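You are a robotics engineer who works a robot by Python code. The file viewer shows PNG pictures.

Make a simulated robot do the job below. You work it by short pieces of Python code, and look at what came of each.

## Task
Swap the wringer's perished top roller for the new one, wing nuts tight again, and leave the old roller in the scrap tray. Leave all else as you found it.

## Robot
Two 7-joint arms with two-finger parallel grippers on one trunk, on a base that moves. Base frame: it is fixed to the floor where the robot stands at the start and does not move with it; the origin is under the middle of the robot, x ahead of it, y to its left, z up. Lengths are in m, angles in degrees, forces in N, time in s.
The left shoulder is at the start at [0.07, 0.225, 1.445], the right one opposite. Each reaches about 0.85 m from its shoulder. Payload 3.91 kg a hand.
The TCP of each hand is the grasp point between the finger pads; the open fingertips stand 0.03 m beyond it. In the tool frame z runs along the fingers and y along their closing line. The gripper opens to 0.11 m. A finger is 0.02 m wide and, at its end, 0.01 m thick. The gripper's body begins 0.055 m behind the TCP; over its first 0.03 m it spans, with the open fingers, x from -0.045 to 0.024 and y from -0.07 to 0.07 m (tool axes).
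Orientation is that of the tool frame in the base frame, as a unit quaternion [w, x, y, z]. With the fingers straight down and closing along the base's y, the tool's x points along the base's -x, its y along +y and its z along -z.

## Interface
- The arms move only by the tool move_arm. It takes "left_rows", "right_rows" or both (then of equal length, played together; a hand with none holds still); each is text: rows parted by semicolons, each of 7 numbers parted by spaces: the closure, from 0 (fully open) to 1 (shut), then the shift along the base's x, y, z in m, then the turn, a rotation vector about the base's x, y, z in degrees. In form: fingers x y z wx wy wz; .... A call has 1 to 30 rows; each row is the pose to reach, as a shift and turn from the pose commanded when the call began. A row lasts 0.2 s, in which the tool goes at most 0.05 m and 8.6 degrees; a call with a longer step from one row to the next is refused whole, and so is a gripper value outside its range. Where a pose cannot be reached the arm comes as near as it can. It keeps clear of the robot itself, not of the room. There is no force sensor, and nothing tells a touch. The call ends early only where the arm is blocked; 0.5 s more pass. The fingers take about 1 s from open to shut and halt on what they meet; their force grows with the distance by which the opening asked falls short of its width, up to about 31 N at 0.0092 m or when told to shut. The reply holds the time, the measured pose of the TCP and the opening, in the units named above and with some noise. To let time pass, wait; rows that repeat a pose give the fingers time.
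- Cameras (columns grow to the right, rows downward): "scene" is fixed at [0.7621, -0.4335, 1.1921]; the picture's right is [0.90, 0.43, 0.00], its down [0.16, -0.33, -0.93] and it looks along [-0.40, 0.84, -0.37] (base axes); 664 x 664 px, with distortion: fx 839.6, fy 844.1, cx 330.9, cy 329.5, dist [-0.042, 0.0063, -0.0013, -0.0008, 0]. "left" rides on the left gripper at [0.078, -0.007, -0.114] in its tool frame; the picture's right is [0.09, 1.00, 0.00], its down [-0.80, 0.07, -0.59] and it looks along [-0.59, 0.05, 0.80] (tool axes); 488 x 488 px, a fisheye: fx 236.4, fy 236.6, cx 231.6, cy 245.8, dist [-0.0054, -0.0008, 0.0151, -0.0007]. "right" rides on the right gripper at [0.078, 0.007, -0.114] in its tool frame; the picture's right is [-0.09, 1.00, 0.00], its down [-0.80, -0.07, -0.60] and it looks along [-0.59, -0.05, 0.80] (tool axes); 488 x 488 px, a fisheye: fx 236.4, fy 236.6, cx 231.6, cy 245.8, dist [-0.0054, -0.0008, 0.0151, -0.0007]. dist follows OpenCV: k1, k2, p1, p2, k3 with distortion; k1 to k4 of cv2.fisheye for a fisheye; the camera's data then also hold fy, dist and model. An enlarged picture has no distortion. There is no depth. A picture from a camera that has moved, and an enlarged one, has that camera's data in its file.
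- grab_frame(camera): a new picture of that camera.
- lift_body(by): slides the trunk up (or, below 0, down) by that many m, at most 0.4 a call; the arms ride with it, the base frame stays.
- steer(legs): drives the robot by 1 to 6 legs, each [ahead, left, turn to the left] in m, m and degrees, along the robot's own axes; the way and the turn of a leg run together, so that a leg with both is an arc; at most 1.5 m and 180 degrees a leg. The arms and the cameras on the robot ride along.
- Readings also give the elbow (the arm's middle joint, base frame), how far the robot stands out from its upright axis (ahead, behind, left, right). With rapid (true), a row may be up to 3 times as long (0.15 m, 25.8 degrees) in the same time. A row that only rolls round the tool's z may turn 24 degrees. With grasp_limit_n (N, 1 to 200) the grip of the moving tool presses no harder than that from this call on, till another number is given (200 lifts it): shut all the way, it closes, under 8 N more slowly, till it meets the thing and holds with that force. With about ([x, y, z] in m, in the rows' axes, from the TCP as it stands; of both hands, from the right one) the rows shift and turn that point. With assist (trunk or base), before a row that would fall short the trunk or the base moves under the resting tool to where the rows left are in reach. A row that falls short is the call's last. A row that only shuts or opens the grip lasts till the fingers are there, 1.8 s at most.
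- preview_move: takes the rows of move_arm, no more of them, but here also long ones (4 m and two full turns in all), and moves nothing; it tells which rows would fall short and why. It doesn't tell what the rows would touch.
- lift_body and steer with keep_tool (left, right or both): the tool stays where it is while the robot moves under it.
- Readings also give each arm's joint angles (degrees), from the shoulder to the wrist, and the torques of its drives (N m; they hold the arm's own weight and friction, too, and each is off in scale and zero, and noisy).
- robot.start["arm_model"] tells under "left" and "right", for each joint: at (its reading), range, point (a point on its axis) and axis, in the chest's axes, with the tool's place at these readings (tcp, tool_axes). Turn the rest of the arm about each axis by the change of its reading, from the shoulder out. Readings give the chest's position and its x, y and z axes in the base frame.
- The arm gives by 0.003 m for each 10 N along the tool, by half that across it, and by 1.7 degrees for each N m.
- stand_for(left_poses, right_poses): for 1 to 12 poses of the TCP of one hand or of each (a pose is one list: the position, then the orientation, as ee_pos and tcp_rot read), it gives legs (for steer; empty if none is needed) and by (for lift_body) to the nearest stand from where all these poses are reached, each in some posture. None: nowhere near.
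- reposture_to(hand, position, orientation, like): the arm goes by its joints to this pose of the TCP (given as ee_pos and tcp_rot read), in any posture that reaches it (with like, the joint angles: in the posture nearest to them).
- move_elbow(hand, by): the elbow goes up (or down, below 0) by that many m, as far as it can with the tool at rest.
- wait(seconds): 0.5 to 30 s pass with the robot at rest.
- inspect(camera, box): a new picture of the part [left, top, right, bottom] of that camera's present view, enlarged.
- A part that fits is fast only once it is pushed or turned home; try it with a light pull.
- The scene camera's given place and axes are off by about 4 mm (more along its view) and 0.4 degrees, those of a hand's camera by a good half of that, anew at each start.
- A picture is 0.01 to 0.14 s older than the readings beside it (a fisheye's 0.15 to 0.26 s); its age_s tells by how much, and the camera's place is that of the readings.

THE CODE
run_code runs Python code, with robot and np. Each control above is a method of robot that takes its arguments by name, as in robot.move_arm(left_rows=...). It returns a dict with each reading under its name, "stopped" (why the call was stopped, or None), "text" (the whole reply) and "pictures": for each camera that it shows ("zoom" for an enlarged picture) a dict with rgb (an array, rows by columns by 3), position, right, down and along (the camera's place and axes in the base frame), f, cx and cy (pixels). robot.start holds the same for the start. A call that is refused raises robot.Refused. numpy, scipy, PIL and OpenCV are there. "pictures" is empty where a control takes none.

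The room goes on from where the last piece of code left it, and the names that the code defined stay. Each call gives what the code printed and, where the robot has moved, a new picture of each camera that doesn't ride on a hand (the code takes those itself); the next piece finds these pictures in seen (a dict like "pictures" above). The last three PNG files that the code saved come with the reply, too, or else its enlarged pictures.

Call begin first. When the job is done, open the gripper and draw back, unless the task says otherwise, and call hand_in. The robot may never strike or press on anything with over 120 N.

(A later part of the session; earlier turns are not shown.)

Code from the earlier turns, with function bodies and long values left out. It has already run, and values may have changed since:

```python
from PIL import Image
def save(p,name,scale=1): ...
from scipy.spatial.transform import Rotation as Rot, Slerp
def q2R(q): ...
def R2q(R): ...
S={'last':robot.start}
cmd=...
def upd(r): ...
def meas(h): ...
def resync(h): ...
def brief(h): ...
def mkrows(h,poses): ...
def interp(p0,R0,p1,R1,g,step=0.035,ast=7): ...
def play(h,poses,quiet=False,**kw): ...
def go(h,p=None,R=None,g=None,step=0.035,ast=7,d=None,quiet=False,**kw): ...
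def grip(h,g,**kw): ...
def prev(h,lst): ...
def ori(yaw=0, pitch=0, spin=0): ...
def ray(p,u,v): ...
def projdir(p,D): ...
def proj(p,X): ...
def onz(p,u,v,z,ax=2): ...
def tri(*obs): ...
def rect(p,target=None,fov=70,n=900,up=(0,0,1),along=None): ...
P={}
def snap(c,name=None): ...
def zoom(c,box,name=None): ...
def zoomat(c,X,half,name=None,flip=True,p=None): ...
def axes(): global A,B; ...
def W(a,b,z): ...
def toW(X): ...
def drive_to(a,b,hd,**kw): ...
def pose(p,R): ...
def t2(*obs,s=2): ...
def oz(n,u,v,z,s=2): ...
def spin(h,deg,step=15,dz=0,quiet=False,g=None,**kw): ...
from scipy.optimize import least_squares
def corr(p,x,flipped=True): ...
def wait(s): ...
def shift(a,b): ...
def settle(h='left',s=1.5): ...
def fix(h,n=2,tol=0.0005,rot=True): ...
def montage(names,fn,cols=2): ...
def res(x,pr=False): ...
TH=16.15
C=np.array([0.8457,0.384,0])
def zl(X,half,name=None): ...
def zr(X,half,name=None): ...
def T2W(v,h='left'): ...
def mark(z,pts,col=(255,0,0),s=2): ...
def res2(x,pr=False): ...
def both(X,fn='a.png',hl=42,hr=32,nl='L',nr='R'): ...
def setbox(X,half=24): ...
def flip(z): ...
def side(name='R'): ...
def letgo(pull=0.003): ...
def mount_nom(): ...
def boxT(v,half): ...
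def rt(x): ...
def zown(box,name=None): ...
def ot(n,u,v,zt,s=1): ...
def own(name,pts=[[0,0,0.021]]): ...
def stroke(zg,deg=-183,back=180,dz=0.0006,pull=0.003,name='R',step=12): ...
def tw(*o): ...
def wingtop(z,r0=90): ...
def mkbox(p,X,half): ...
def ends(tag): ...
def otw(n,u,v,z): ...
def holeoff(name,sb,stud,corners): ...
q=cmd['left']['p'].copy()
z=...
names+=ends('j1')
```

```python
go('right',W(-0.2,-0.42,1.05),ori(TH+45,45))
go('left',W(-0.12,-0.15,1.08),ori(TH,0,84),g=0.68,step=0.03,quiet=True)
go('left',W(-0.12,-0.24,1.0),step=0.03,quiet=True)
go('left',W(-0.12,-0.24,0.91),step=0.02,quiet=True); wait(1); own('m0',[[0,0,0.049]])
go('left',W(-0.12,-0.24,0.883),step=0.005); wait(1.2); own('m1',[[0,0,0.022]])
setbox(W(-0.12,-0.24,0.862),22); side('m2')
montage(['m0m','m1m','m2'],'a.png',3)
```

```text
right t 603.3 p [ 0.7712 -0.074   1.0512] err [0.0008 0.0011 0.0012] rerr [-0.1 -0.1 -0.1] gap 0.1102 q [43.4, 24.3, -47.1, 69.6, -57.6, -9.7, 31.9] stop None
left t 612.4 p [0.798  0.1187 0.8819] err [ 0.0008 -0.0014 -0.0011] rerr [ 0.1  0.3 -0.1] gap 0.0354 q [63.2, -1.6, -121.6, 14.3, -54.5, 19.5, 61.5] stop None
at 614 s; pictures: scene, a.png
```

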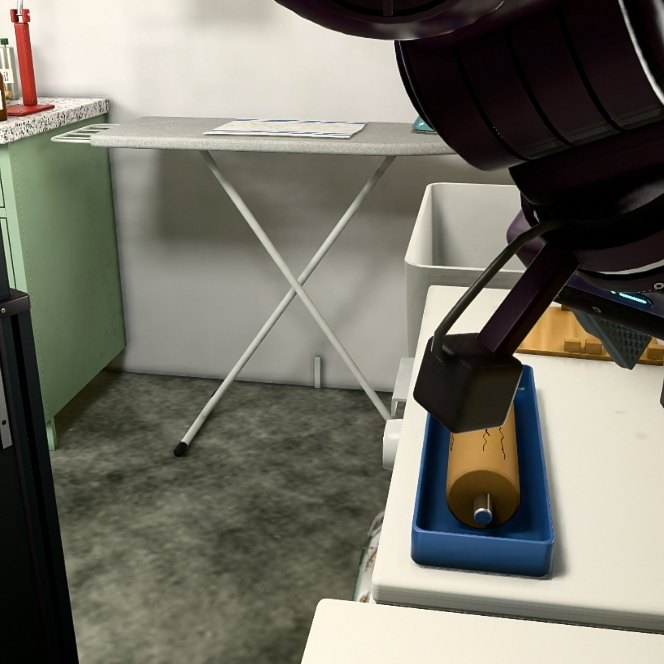

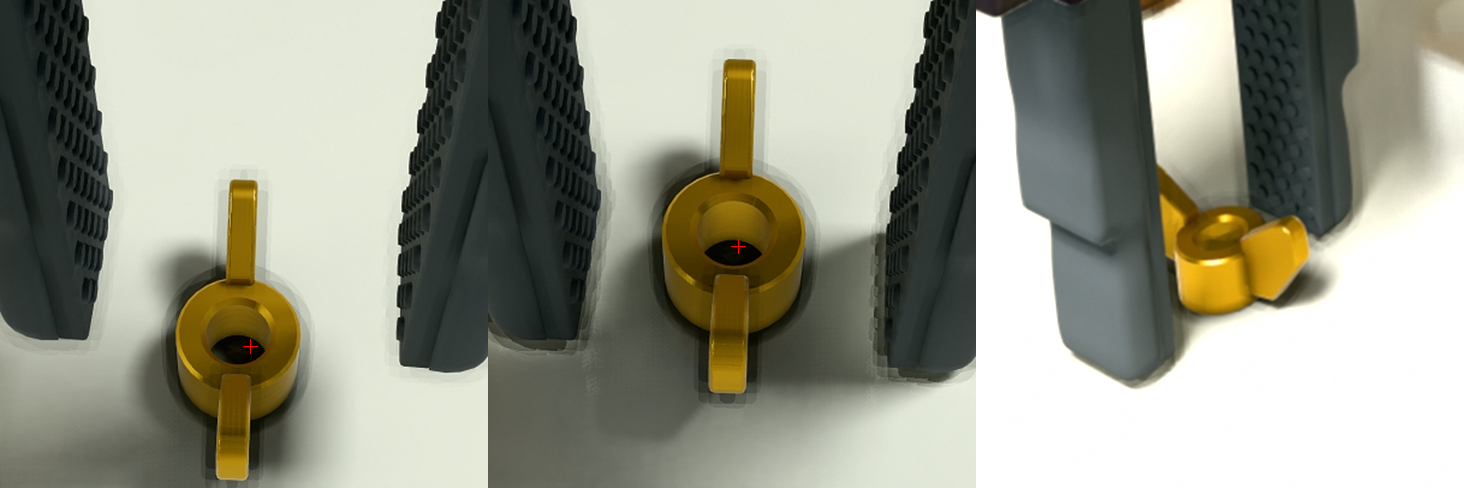

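```python
go('left',d=cmd['left']['R'].apply([-0.0015,0.0005,0]),quiet=True); wait(1.2); own('m3',[[0,0,0.022]])
grip('left',1.0); wait(0.5); own('m4',[[0,0,0.022]])
go('left',d=[0,0,0.03],step=0.008,quiet=True); wait(0.5); own('m5',[[0,0,0.022]])
go('left',W(-0.11,-0.2,1.095),step=0.03,quiet=True)
pR,RR=S['refR']
go('left',pR+[0,0,0.035],RR,step=0.025)
go('right',W(-0.165,-0.2,1.06),ori(TH+25,57))
wait(1); setbox(W(0,-0.137,1.035)); side('m6'); zown(boxT([0,0,0.04],42),'m7')
montage(['m3m','m4m','m5m','a4','m7','m6'],'a.png',3)
```

```text
left t 617.0 p [0.7979 0.1196 0.8825] err [-0.0003  0.0007 -0.0005] rerr [0.1 0.5 0.3] gap 0.0158 q [64.6, 0.2, -122.1, 18.4, -53.9, 18.8, 64.0] stop None
left t 625.0 p [0.8841 0.2523 1.0955] err [ 0.0013  0.0002 -0.0001] rerr [-0.   0.   0.1] gap 0.0158 q [90.2, 20.9, -120.7, 35.2, -71.0, 24.6, 38.9] stop None
right t 627.0 p [0.7427 0.147  1.0595] err [-0.0001  0.001  -0.0005] rerr [-0.2 -0.1 -0.1] gap 0.1102 q [28.5, 5.3, -59.0, 80.1, -12.8, -32.5, 31.5] stop None
at 628 s; pictures: scene, a.png
```

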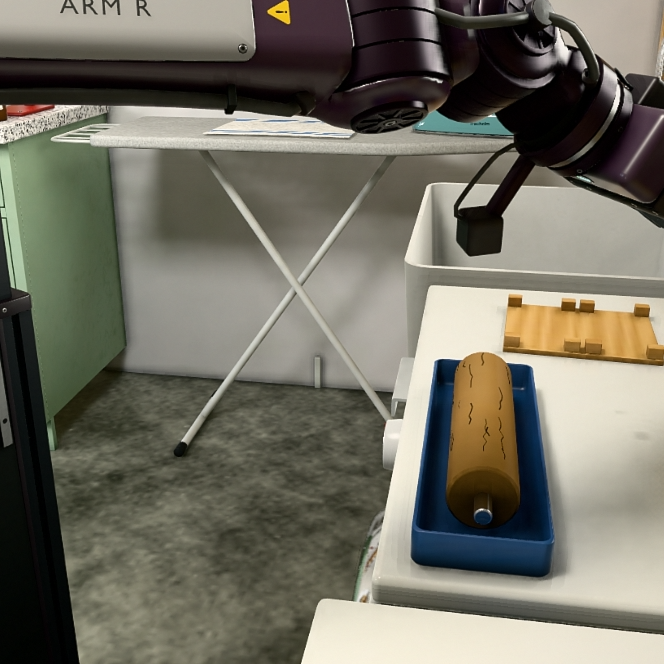

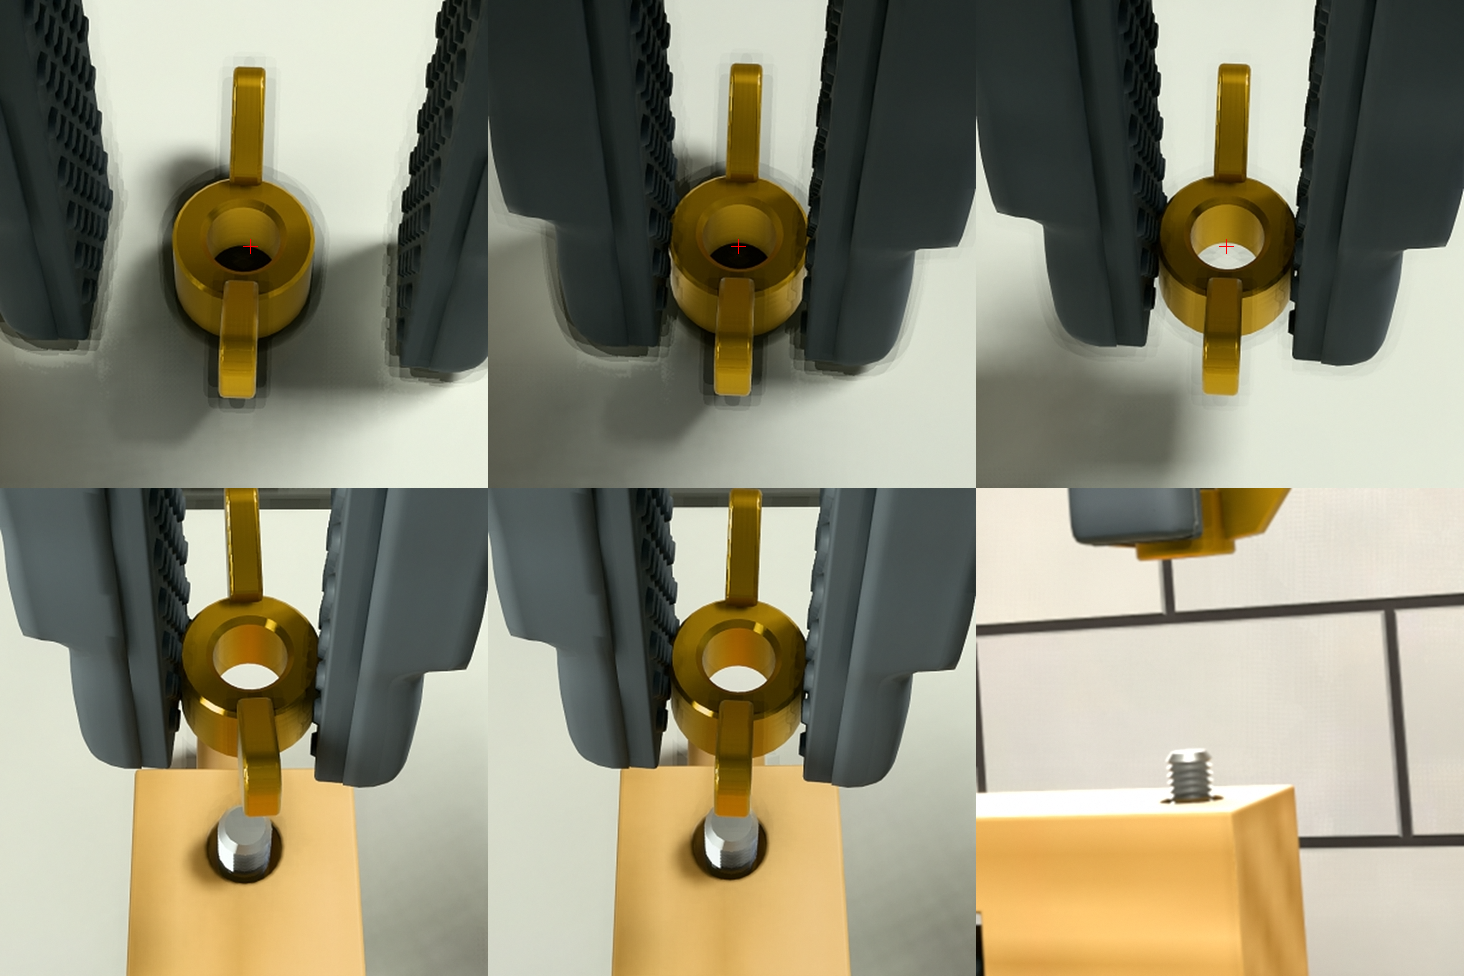

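```python
go('left',pR+[0,0,0.012],step=0.008,quiet=True); wait(1.2); side('m8'); own('m9',[[0,0,0.0215],[0,0,0.0325],[0,0,0.0425],[0,0,0.051]])
go('left',pR+[0,0,0.005],step=0.003,quiet=True); wait(1.2); side('m10'); own('m11',[[0,0,0.0215],[0,0,0.0325],[0,0,0.044]])
montage(['m9m','m8','m11m','m10'],'a.png')
Image.fromarray(P['m10']['rgb'][150:400,100:350]).resize((1000,1000),Image.LANCZOS).save('b.png')
```

```text
at 633 s; pictures: scene, a.png, b.png
```

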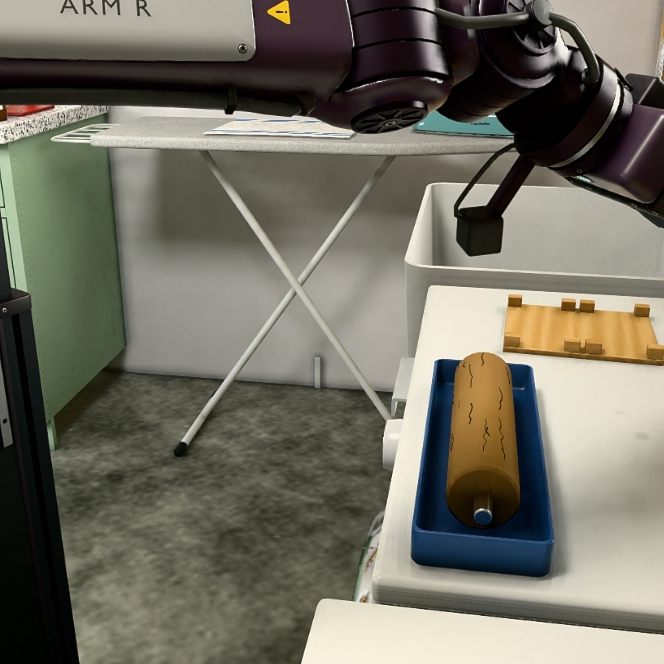

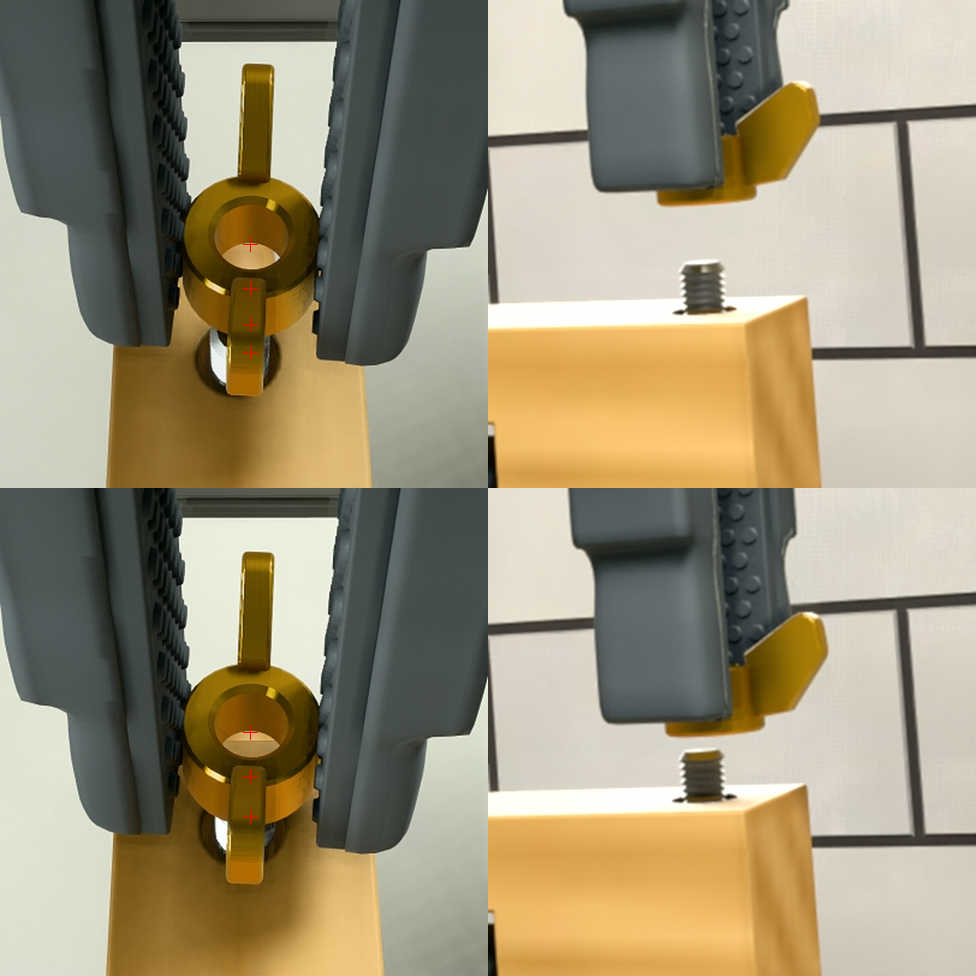

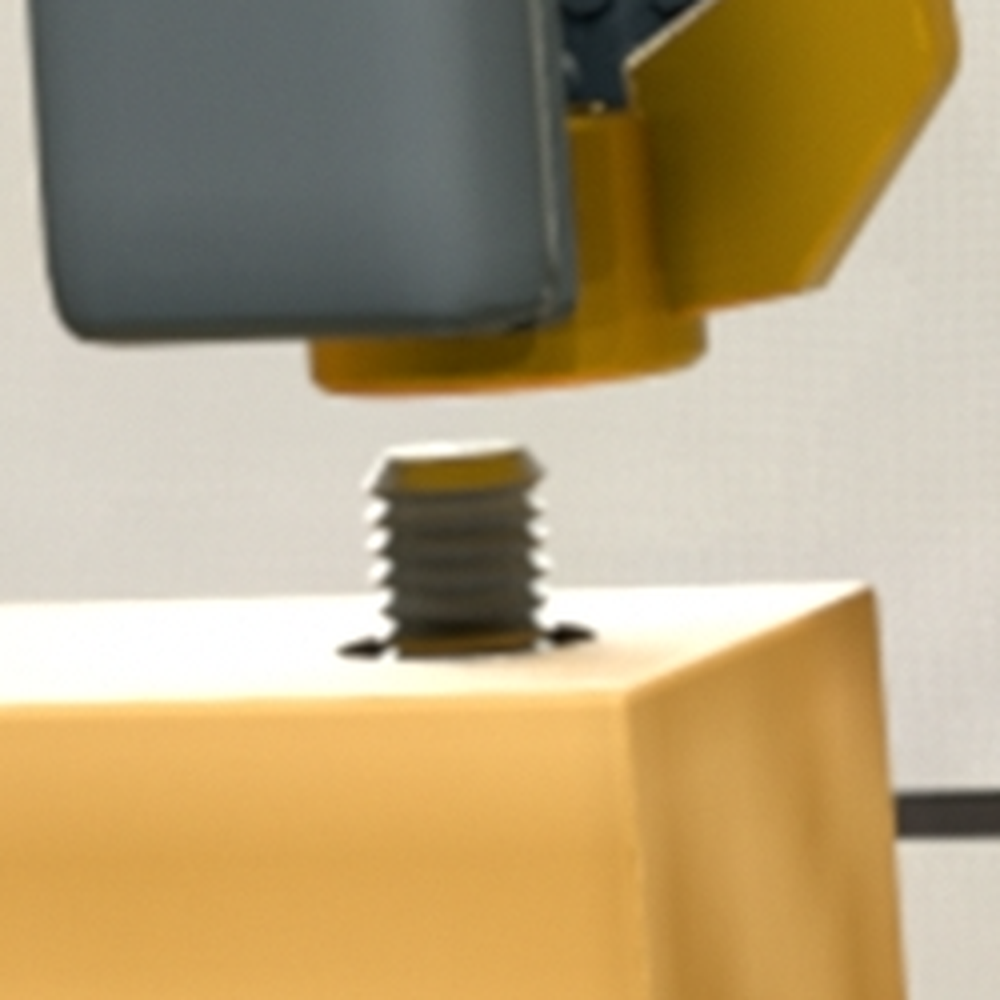

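```python
def chk(zt=0.044,fn='a.png',crop=(150,400,100,350)):
    wait(1.2); side('cs'); own('co',[[0,0,0.0215],[0,0,zt],[0,0,zt+0.008]])
    a=np.array(Image.fromarray(P['com']['rgb'][180:430,125:375]).resize((750,750),Image.LANCZOS))
    b=np.array(Image.fromarray(P['cs']['rgb'][crop[0]:crop[1],crop[2]:crop[3]]).resize((750,750),Image.LANCZOS))
    Image.fromarray(np.hstack([a,b])).save(fn); print(toW(cmd['left']['p']),S['last']['left_joint torques'])
go('left',d=0.0009*A+0.0028*B,quiet=True); chk()
```

```text
[-0.0001 -0.1342  1.0656] [20.31, 0.48, 3.83, -3.38, -0.09, -0.05, 0.0]
at 635 s; pictures: scene, a.png
```

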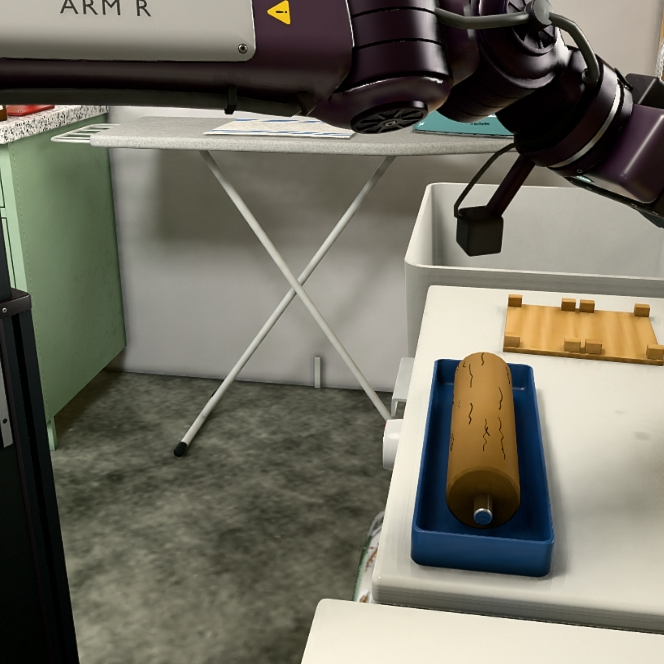

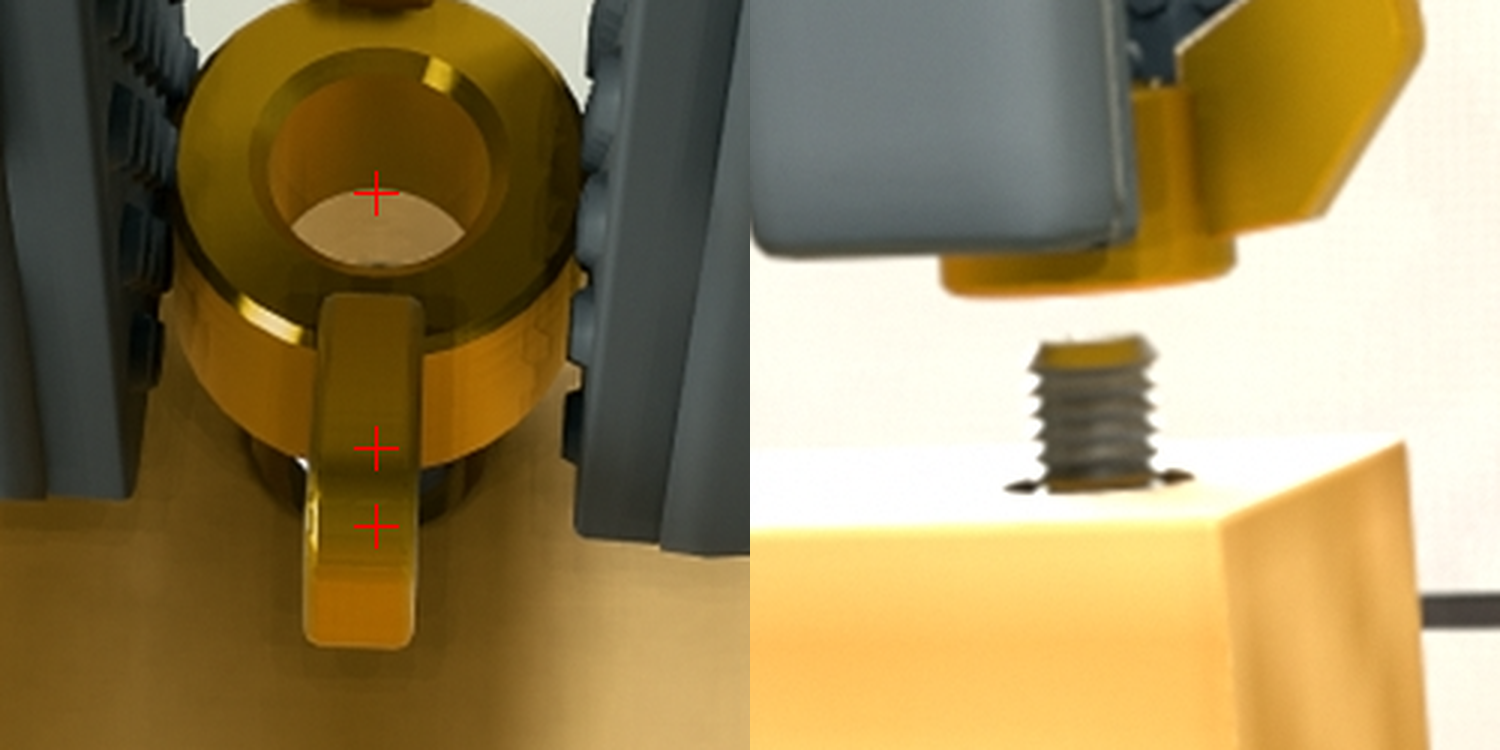

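```python
go('left',d=0.0003*A,quiet=True)
q=cmd['left']['p'].copy(); names=[]
for i,z in enumerate([1.0625,1.060,1.058,1.0565]):
    q[2]=z; go('left',q,step=0.001,quiet=True); wait(0.8); side('n%d'%i); names.append('n%d'%i); print(z,S['last']['left_ee_pos'],S['last']['left_joint torques'],wingtop(P['n%d'%i],0))
montage(names,'a.png')
```

```text
1.0625 [0.8833, 0.2547, 1.0626] [20.55, 0.1, 3.7, -3.02, -0.11, -0.04, -0.04] 16.727349284652824
1.06 [0.8834, 0.2538, 1.06] [20.64, 1.1, 2.98, -3.65, -0.04, -0.21, 0.01] 13.319144012984731
1.058 [0.8834, 0.2538, 1.06] [19.99, 1.03, 2.54, -3.78, 0.5, -0.55, -0.05] 12.989507794371331
1.0565 [0.8834, 0.2538, 1.06] [18.84, 0.56, 2.92, -4.09, 0.56, -0.55, 0.04] 13.01333898527397
at 641 s; pictures: scene, a.png
```

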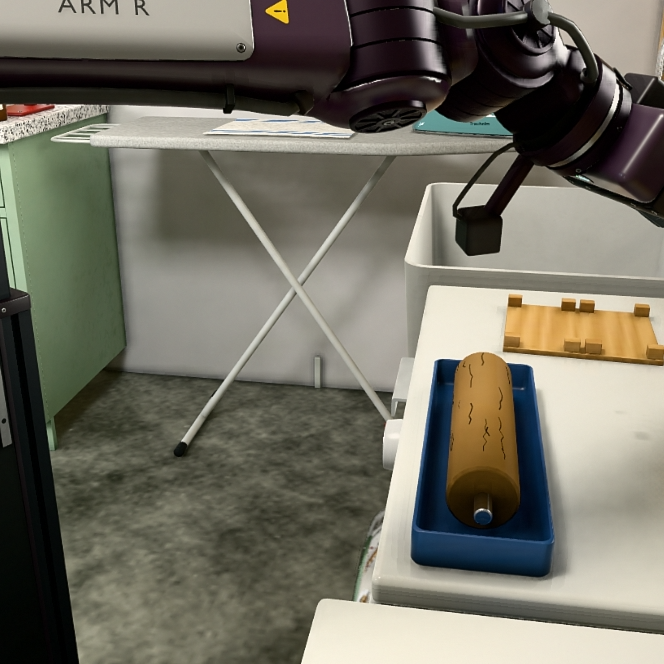

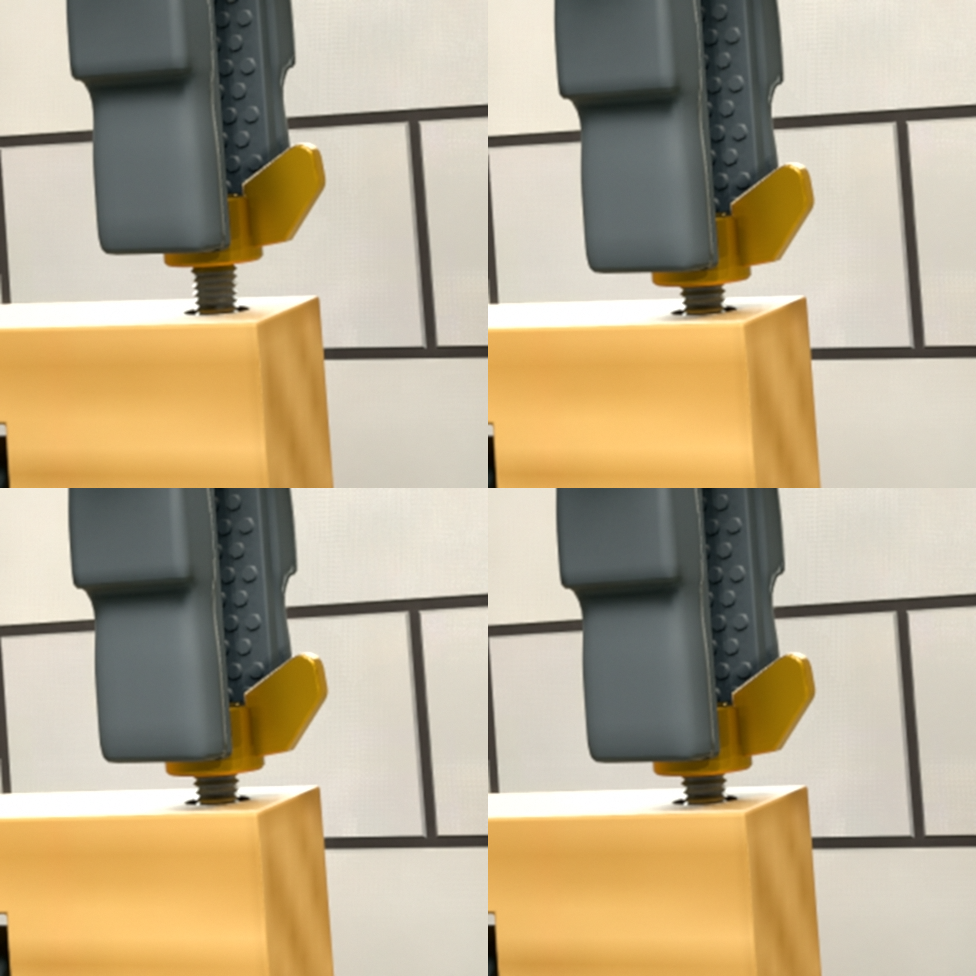

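```python
def spin_about(c,deg,step=6,dz=0):
    p=cmd['left']['p'].copy();R=cmd['left']['R'];g=cmd['left']['g'];n=int(np.ceil(abs(deg)/step));c=np.array([c[0],c[1],p[2]]);po=[]
    for k in range(1,n+1):
        Q=Rot.from_euler('z',-deg*k/n,degrees=True); po.append((g,c+Q.apply(p-c)+[0,0,dz*k/n],Q*R))
    return play('left',po)
S['h0']=wingtop(P['n3'])
spin_about(W(-0.0002,-0.1358,0),180,dz=0.0003); wait(0.5); side('o0'); own('o1'); print(wingtop(P['o0'])-S['h0'],S['last']['left_joint torques'])
q=cmd['left']['p'].copy()
go('left',[q[0],q[1],1.0625],step=0.002); wait(0.8); side('o2'); print(wingtop(P['o2'])-S['h0'],S['last']['left_joint torques'])
montage(['o1m','o0','o2'],'a.png',3)
```

```text
left t 647.4 p [0.8833 0.2514 1.0593] err [-0.     -0.0005  0.0025] rerr [-0.2 -0.1  0.5] gap 0.0158 q [89.2, 18.6, -132.0, 35.9, -60.7, 32.4, -132.7] stop None
-0.3536979196839116 [16.89, 0.67, 2.48, -2.86, -0.61, -0.12, -0.02]
left t 648.7 p [0.8834 0.2514 1.0593] err [ 0.0001 -0.0005 -0.0032] rerr [-0.3 -0.   0.1] gap 0.0158 q [89.8, 19.4, -131.5, 37.6, -60.9, 31.4, -132.5] stop None
0.32051687082575064 [22.57, 1.29, 4.1, -4.27, -0.93, 0.16, 0.01]
at 650 s; pictures: scene, a.png
```

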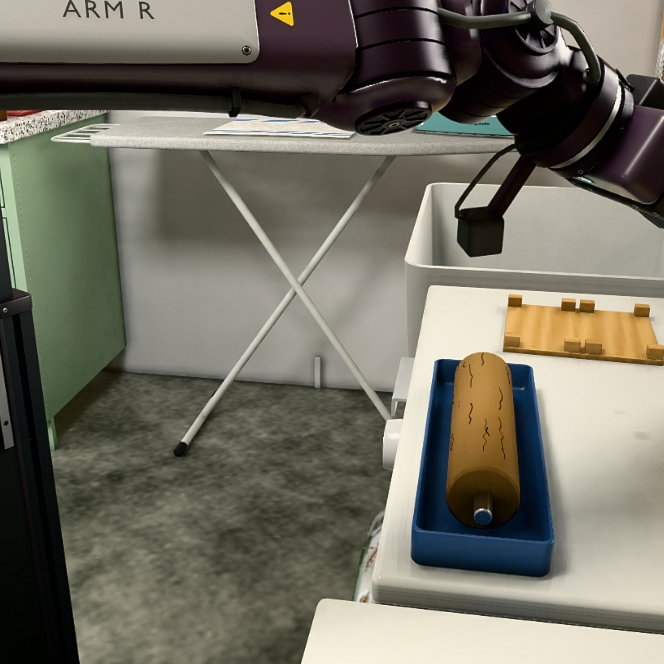

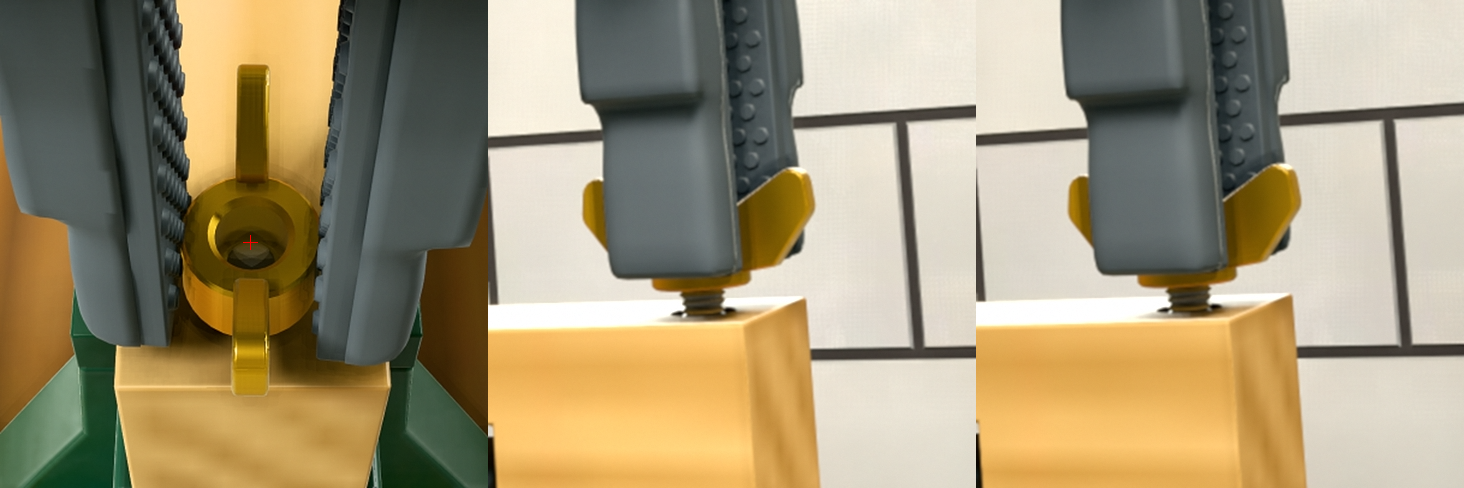

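```python
go('left',[q[0],q[1],1.0592],quiet=True); letgo(0)
go('left',W(-0.0008,-0.1368,cmd['left']['p'][2]),quiet=True)
hcur=0.0044; names=[]
for i in range(5):
    r=stroke(1.0532+hcur,deg=180,back=-180,dz=-0.0006,pull=0,name='s%d'%i); hcur-=0.000625; names+=['s%dom'%i,'s%dem'%i,'s%d'%i]
    if r is None: break
    letgo(0)
montage(names[:3]+names[-6:],'a.png',3)
```

```text
gap 0.0156 0.0156 h -0.20 pulled None tq [-0.64, 1.28, -0.05] z 1.0577 q7 -133.4
gap 0.0159 0.0155 h -0.88 pulled None tq [-0.31, 0.73, 0.01] z 1.0555 q7 -131.4
gap 0.0158 0.0158 h -1.39 pulled None tq [-0.79, 1.12, -0.09] z 1.0555 q7 -134.4
gap 0.0152 0.0152 h -2.08 pulled None tq [-0.85, 1.08, -0.08] z 1.0567 q7 -135.1
gap 0.0156 0.0156 h -2.92 pulled None tq [0.53, 0.49, 0.01] z 1.0549 q7 -139.9
at 720 s; pictures: scene, a.png
```

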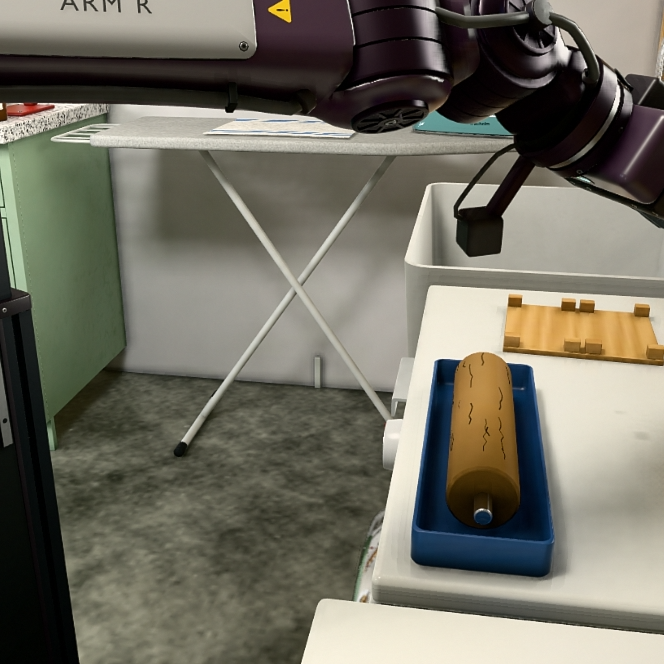

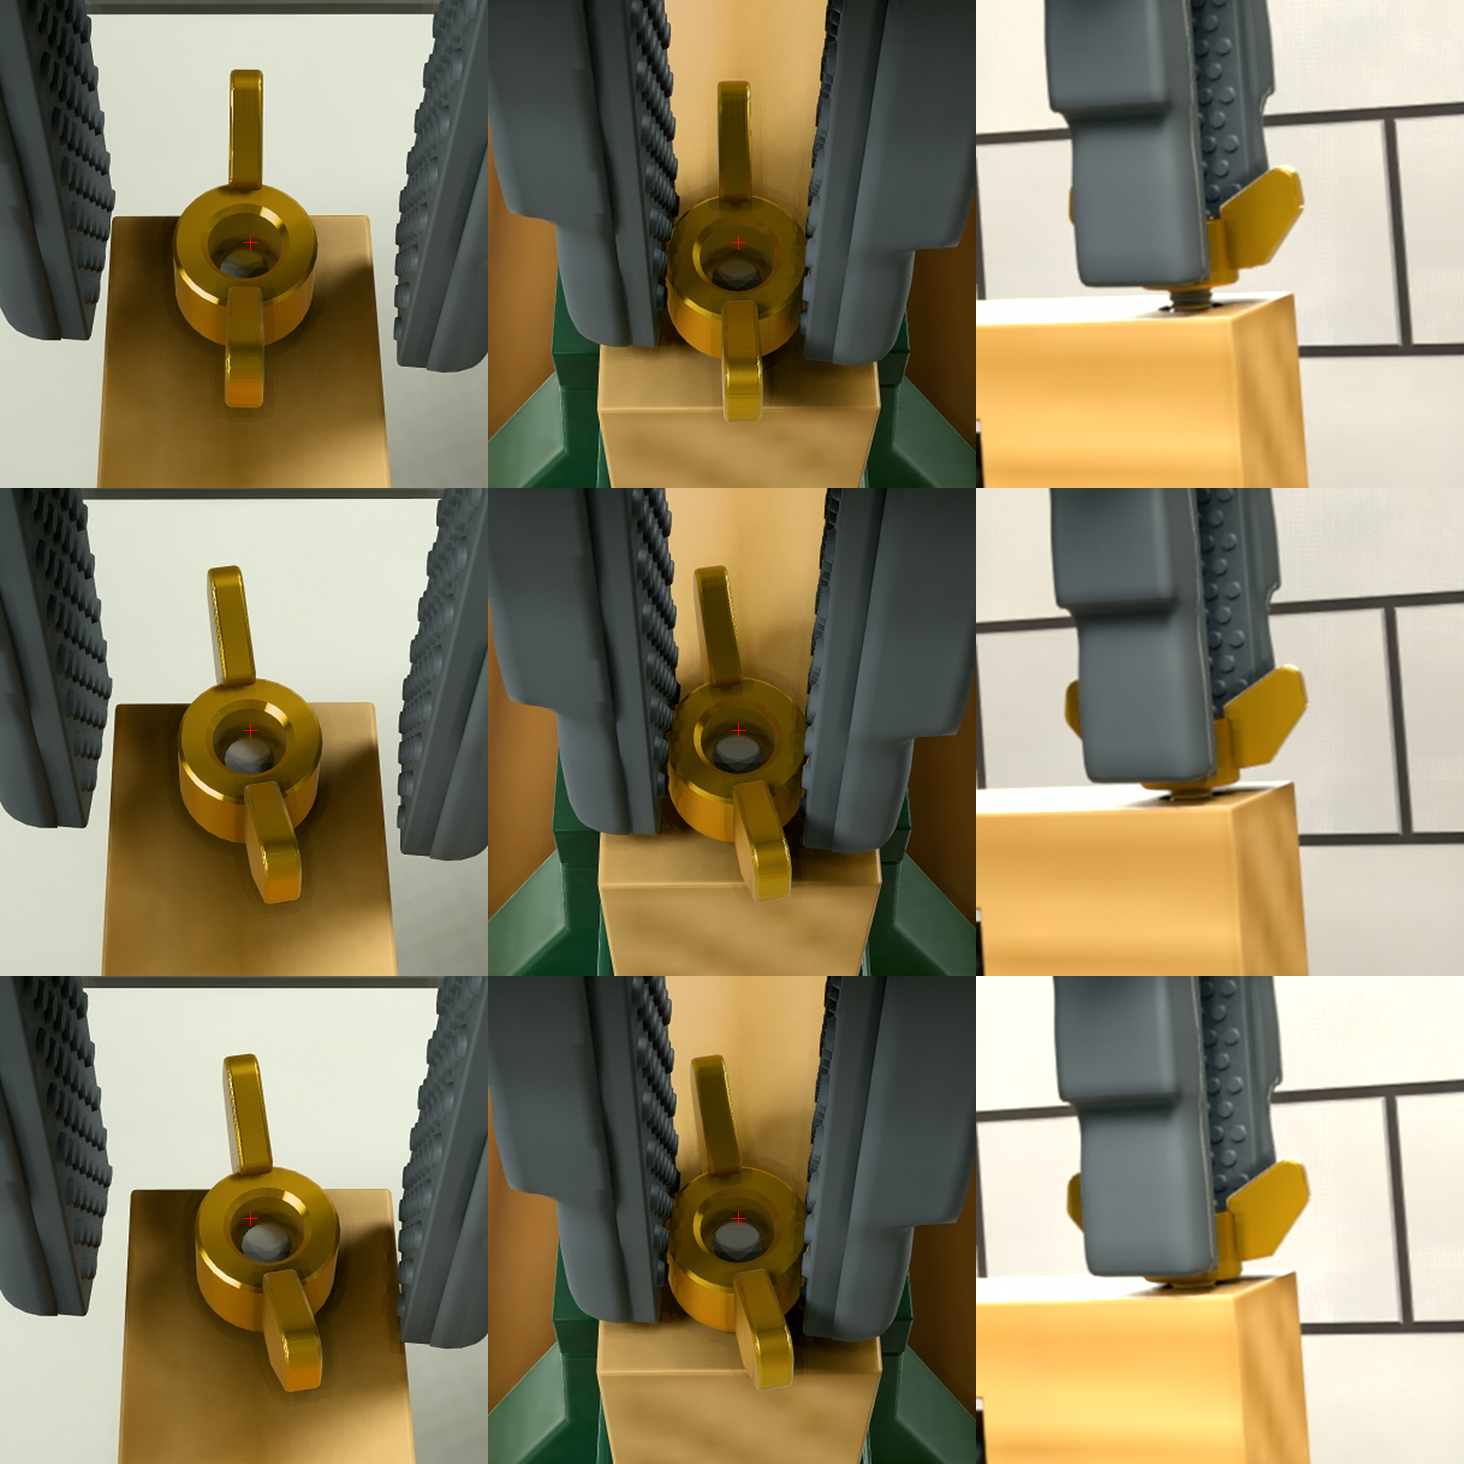

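```python
def approach(back,zg,d=np.zeros(3)):
    spin('left',back,step=22,quiet=True)
    p=cmd['left']['p'].copy()+d; p[2]=zg
    go('left',p+[0,0,0.008],step=0.015,quiet=True); go('left',p,step=0.004,quiet=True); wait(1.2); own('ap'); brief('left')
def turn_mon(total,inc=20,lim=0.25,tag='t'):
    done=0;log=[]
    while done<total-1e-6:
        d=min(inc,total-done); r=spin('left',d,step=5,quiet=True); done+=d
        p,R=meas('left'); e=(R*cmd['left']['R'].inv()).as_rotvec(degrees=True)[2]; t7=r['left_joint torques'][6]
        log.append((done,t7,round(float(e),1),r['left_finger_gap']))
        if r['stopped'] or abs(t7)>lim: break
    print(log); return done
approach(-194,1.0545); side('as'); montage(['apm','as'],'a.png')
```

```text
left t 725.4 p [0.8832 0.2517 1.0557] err [ 0.0002 -0.0007  0.0012] rerr [-0.3  0.2  0.1] gap 0.0357 q [82.3, 15.3, -116.7, 21.5, -71.0, 23.6, 46.3] stop None
at 725 s; pictures: scene, a.png
```

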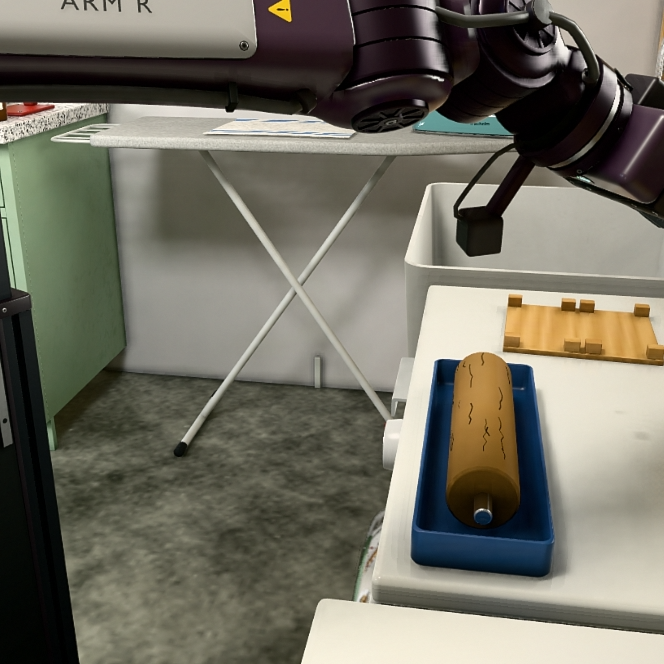

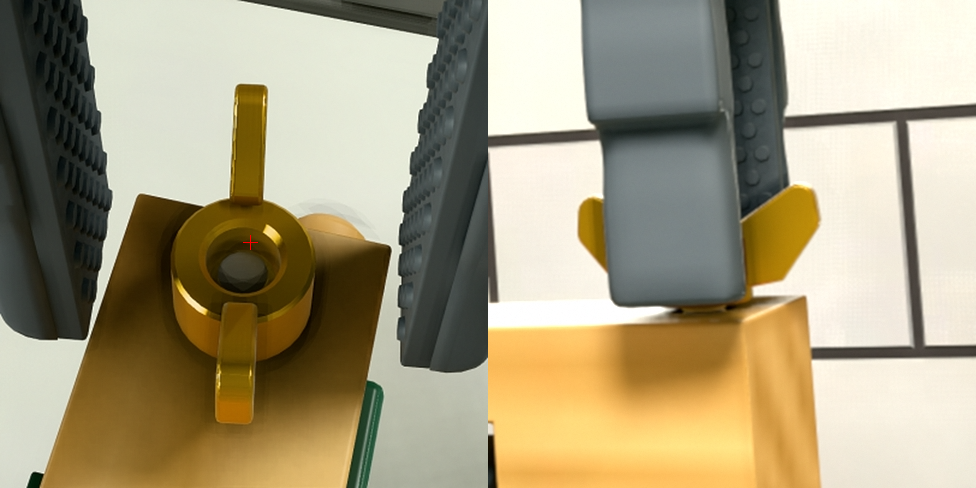

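```python
go('left',d=cmd['left']['R'].apply([0.0011,0.0007,0]),quiet=True); wait(0.8); own('x0')
grip('left',1.0,quiet=True); done=turn_mon(180,30); wait(0.5); own('x1'); side('x2'); print(wingtop(P['x2'])-S['h0']); brief('left')
montage(['x0m','x1m','x2'],'a.png',3)
```

```text
[(30, -0.09, -0.1, 0.0158), (60, -0.1, 0.1, 0.0158), (90, -0.09, 0.4, 0.0158), (120, 0.01, -0.0, 0.0158), (150, -0.1, 0.1, 0.0158), (180, -0.04, -0.1, 0.0158)]
-3.0980063767549026
left t 737.2 p [0.8837 0.2523 1.0538] err [ 0.0005 -0.0014 -0.0007] rerr [ 0.2 -0.4 -0.2] gap 0.0158 q [88.6, 19.3, -130.9, 36.8, -60.6, 30.4, -119.3] stop None
at 737 s; pictures: scene, a.png
```

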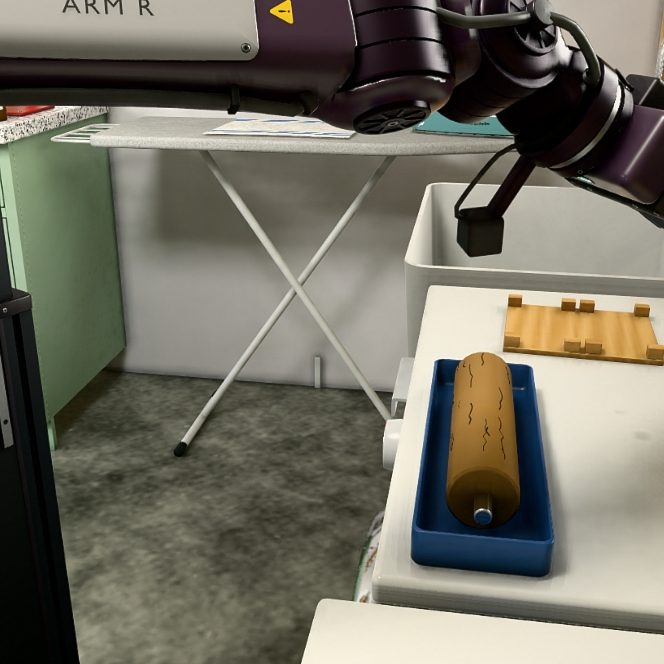

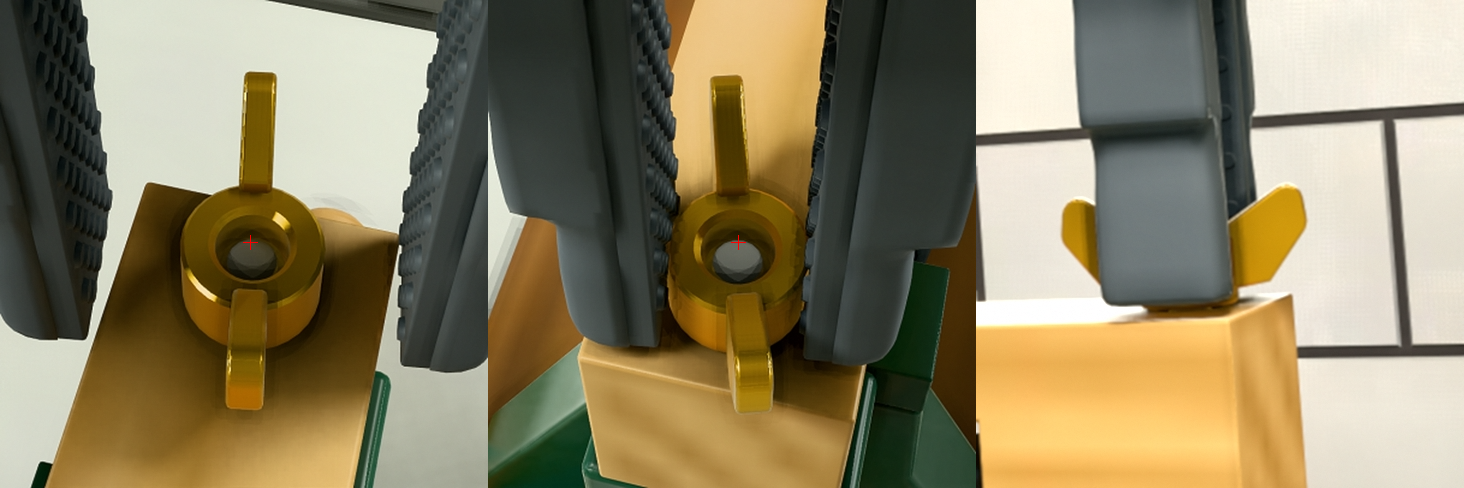

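```python
letgo(0); approach(-187,1.054,d=-0.0005*B-0.0003*A)
grip('left',1.0,quiet=True); done=turn_mon(180,15,lim=0.22); wait(0.5); own('x1'); side('x2'); print(wingtop(P['x2'])-S['h0']); brief('left')
montage(['apm','x1m','x2'],'a.png',3)
```

```text
left t 745.9 p [0.8831 0.2521 1.0538] err [ 0.0001 -0.001  -0.0002] rerr [-0.3 -0.1 -0.1] gap 0.0357 q [82.7, 16.3, -114.9, 22.9, -71.6, 21.7, 53.1] stop None
[(15, -0.07, 0.2, 0.0155), (30, -0.14, -0.2, 0.0155), (45, -0.11, 0.4, 0.0155), (60, -0.05, 0.1, 0.0155), (75, -0.08, 0.3, 0.0155), (90, -0.07, -0.1, 0.0155), (105, -0.01, 0.0, 0.0155), (120, -0.12, 0.2, 0.0155), (135, 0.03, 0.1, 0.0155), (150, -0.15, 0.2, 0.0155), (165, -0.16, 0.0, 0.0155), (180, -0.14, 0.2, 0.0155)]
-3.779159052994057
left t 759.2 p [0.8824 0.2529 1.0542] err [-0.0006 -0.0002  0.0002] rerr [-0.  -0.5  0. ] gap 0.0155 q [86.6, 18.6, -128.5, 33.8, -61.8, 29.3, -114.4] stop None
at 759 s; pictures: scene, a.png
```

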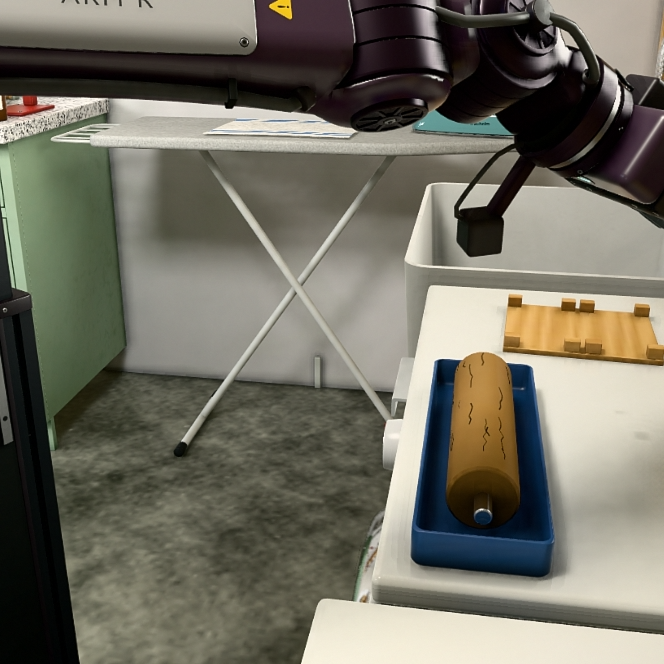

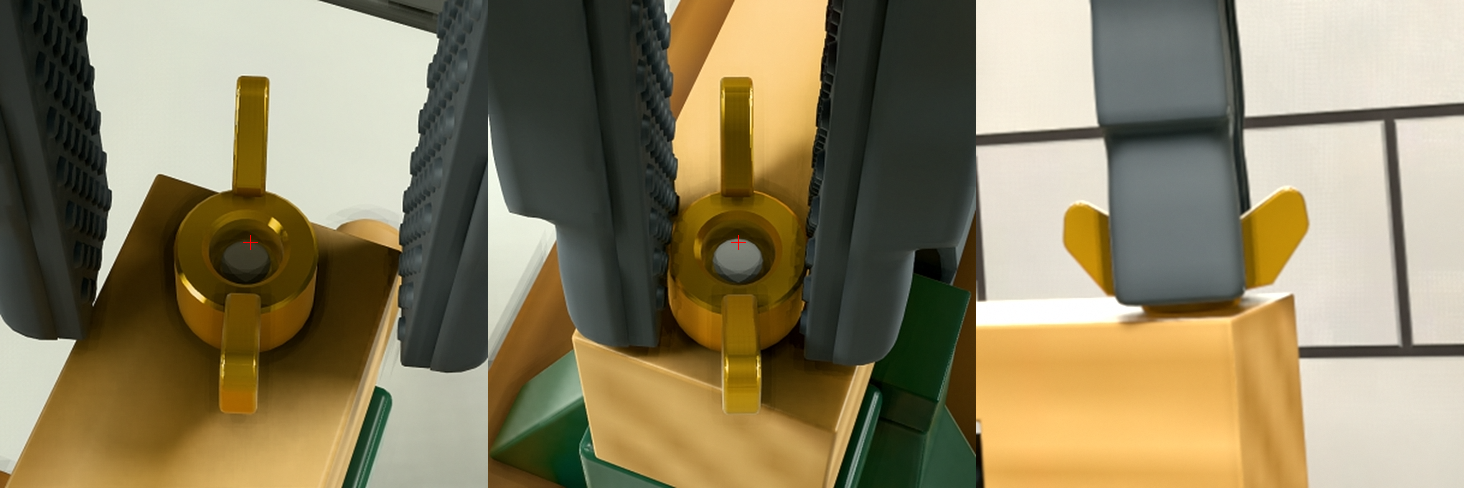

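```python
done=turn_mon(45,9,lim=0.3); wait(0.5); own('x1'); side('x2'); print(wingtop(P['x2'])-S['h0'],S['last']['left_joint torques']); brief('left')
montage(['x1m','x2'],'a.png',2)
```

```text
[(9, -0.04, 0.2, 0.0155), (18, -0.08, 0.3, 0.0158), (27, -0.06, 0.6, 0.0158), (36, -0.13, 0.4, 0.0157), (45, -0.1, 0.4, 0.0157)]
-4.636592471180274 [19.18, -0.02, 4.14, -2.61, -0.86, 0.9, -0.03]
left t 763.4 p [0.8825 0.2529 1.0543] err [-0.0005 -0.0002  0.0003] rerr [-0.4 -0.3  0.4] gap 0.0157 q [90.4, 18.9, -138.3, 40.0, -53.7, 34.9, -150.3] stop None
at 763 s; pictures: scene, a.png
```

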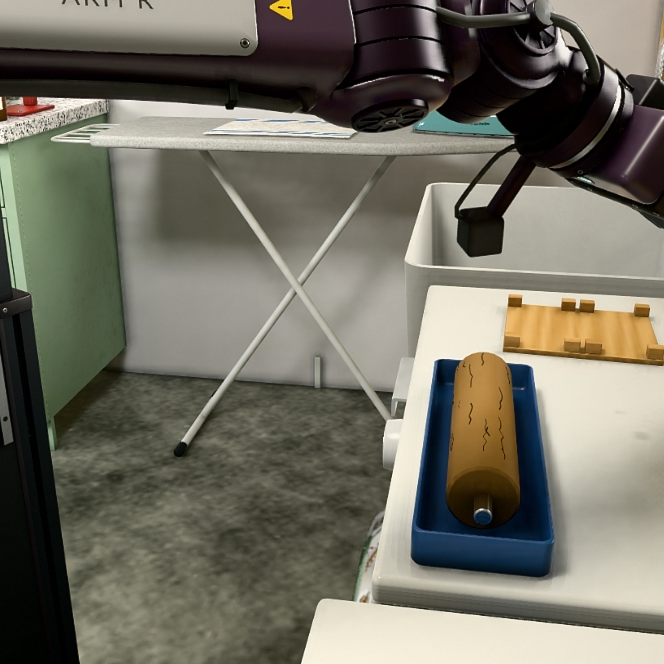

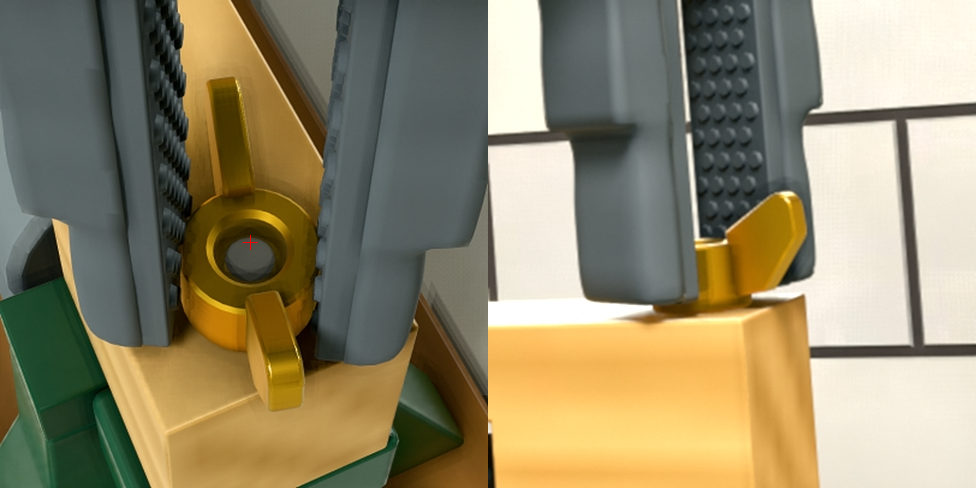

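```python
letgo(0); approach(-190,1.0535)
grip('left',1.0,quiet=True); wait(0.5); own('y0'); names=['y0m']; print(S['last']['left_joint torques'])
for i in range(5):
    turn_mon(12,6,lim=0.6); wait(0.5); own('y%d'%(i+1)); names.append('y%dm'%(i+1)); t7=S['last']['left_joint torques'][6]; print('  rest',S['last']['left_joint torques'],S['last']['left_finger_gap'])
    if abs(t7)>0.4: break
montage(names,'a.png',3)
```

```text
left t 771.9 p [0.8843 0.2521 1.0535] err [ 0.0013 -0.001   0.    ] rerr [-0.2  0.3 -0.1] gap 0.0357 q [81.8, 13.7, -118.8, 18.7, -71.0, 26.0, 17.8] stop None
[20.38, -0.14, 2.95, -2.48, 0.13, 0.07, 0.03]
[(6, -0.1, 0.3, 0.0156), (12, -0.07, 0.4, 0.0156)]
  rest [19.92, 1.15, 3.32, -2.68, -0.3, -0.02, -0.1] 0.0156
[(6, -0.16, 0.6, 0.0156), (12, -0.19, 0.5, 0.0156)]
  rest [19.95, 0.24, 3.09, -3.07, -0.51, 0.22, -0.15] 0.0156
[(6, -0.24, 0.5, 0.0156), (12, -0.2, 0.3, 0.0157)]
  rest [19.44, -0.08, 3.07, -3.16, -0.86, 0.19, -0.11] 0.0156
[(6, -0.24, 0.5, 0.0157), (12, -0.18, 0.2, 0.0159)]
  rest [19.73, 1.17, 3.07, -3.52, -0.61, -0.09, -0.15] 0.0159
[(6, -0.26, 0.7, 0.016), (12, -0.31, 0.5, 0.016)]
  rest [19.98, 0.63, 2.92, -3.84, -0.64, -0.02, -0.21] 0.016
at 783 s; pictures: scene, a.png
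```

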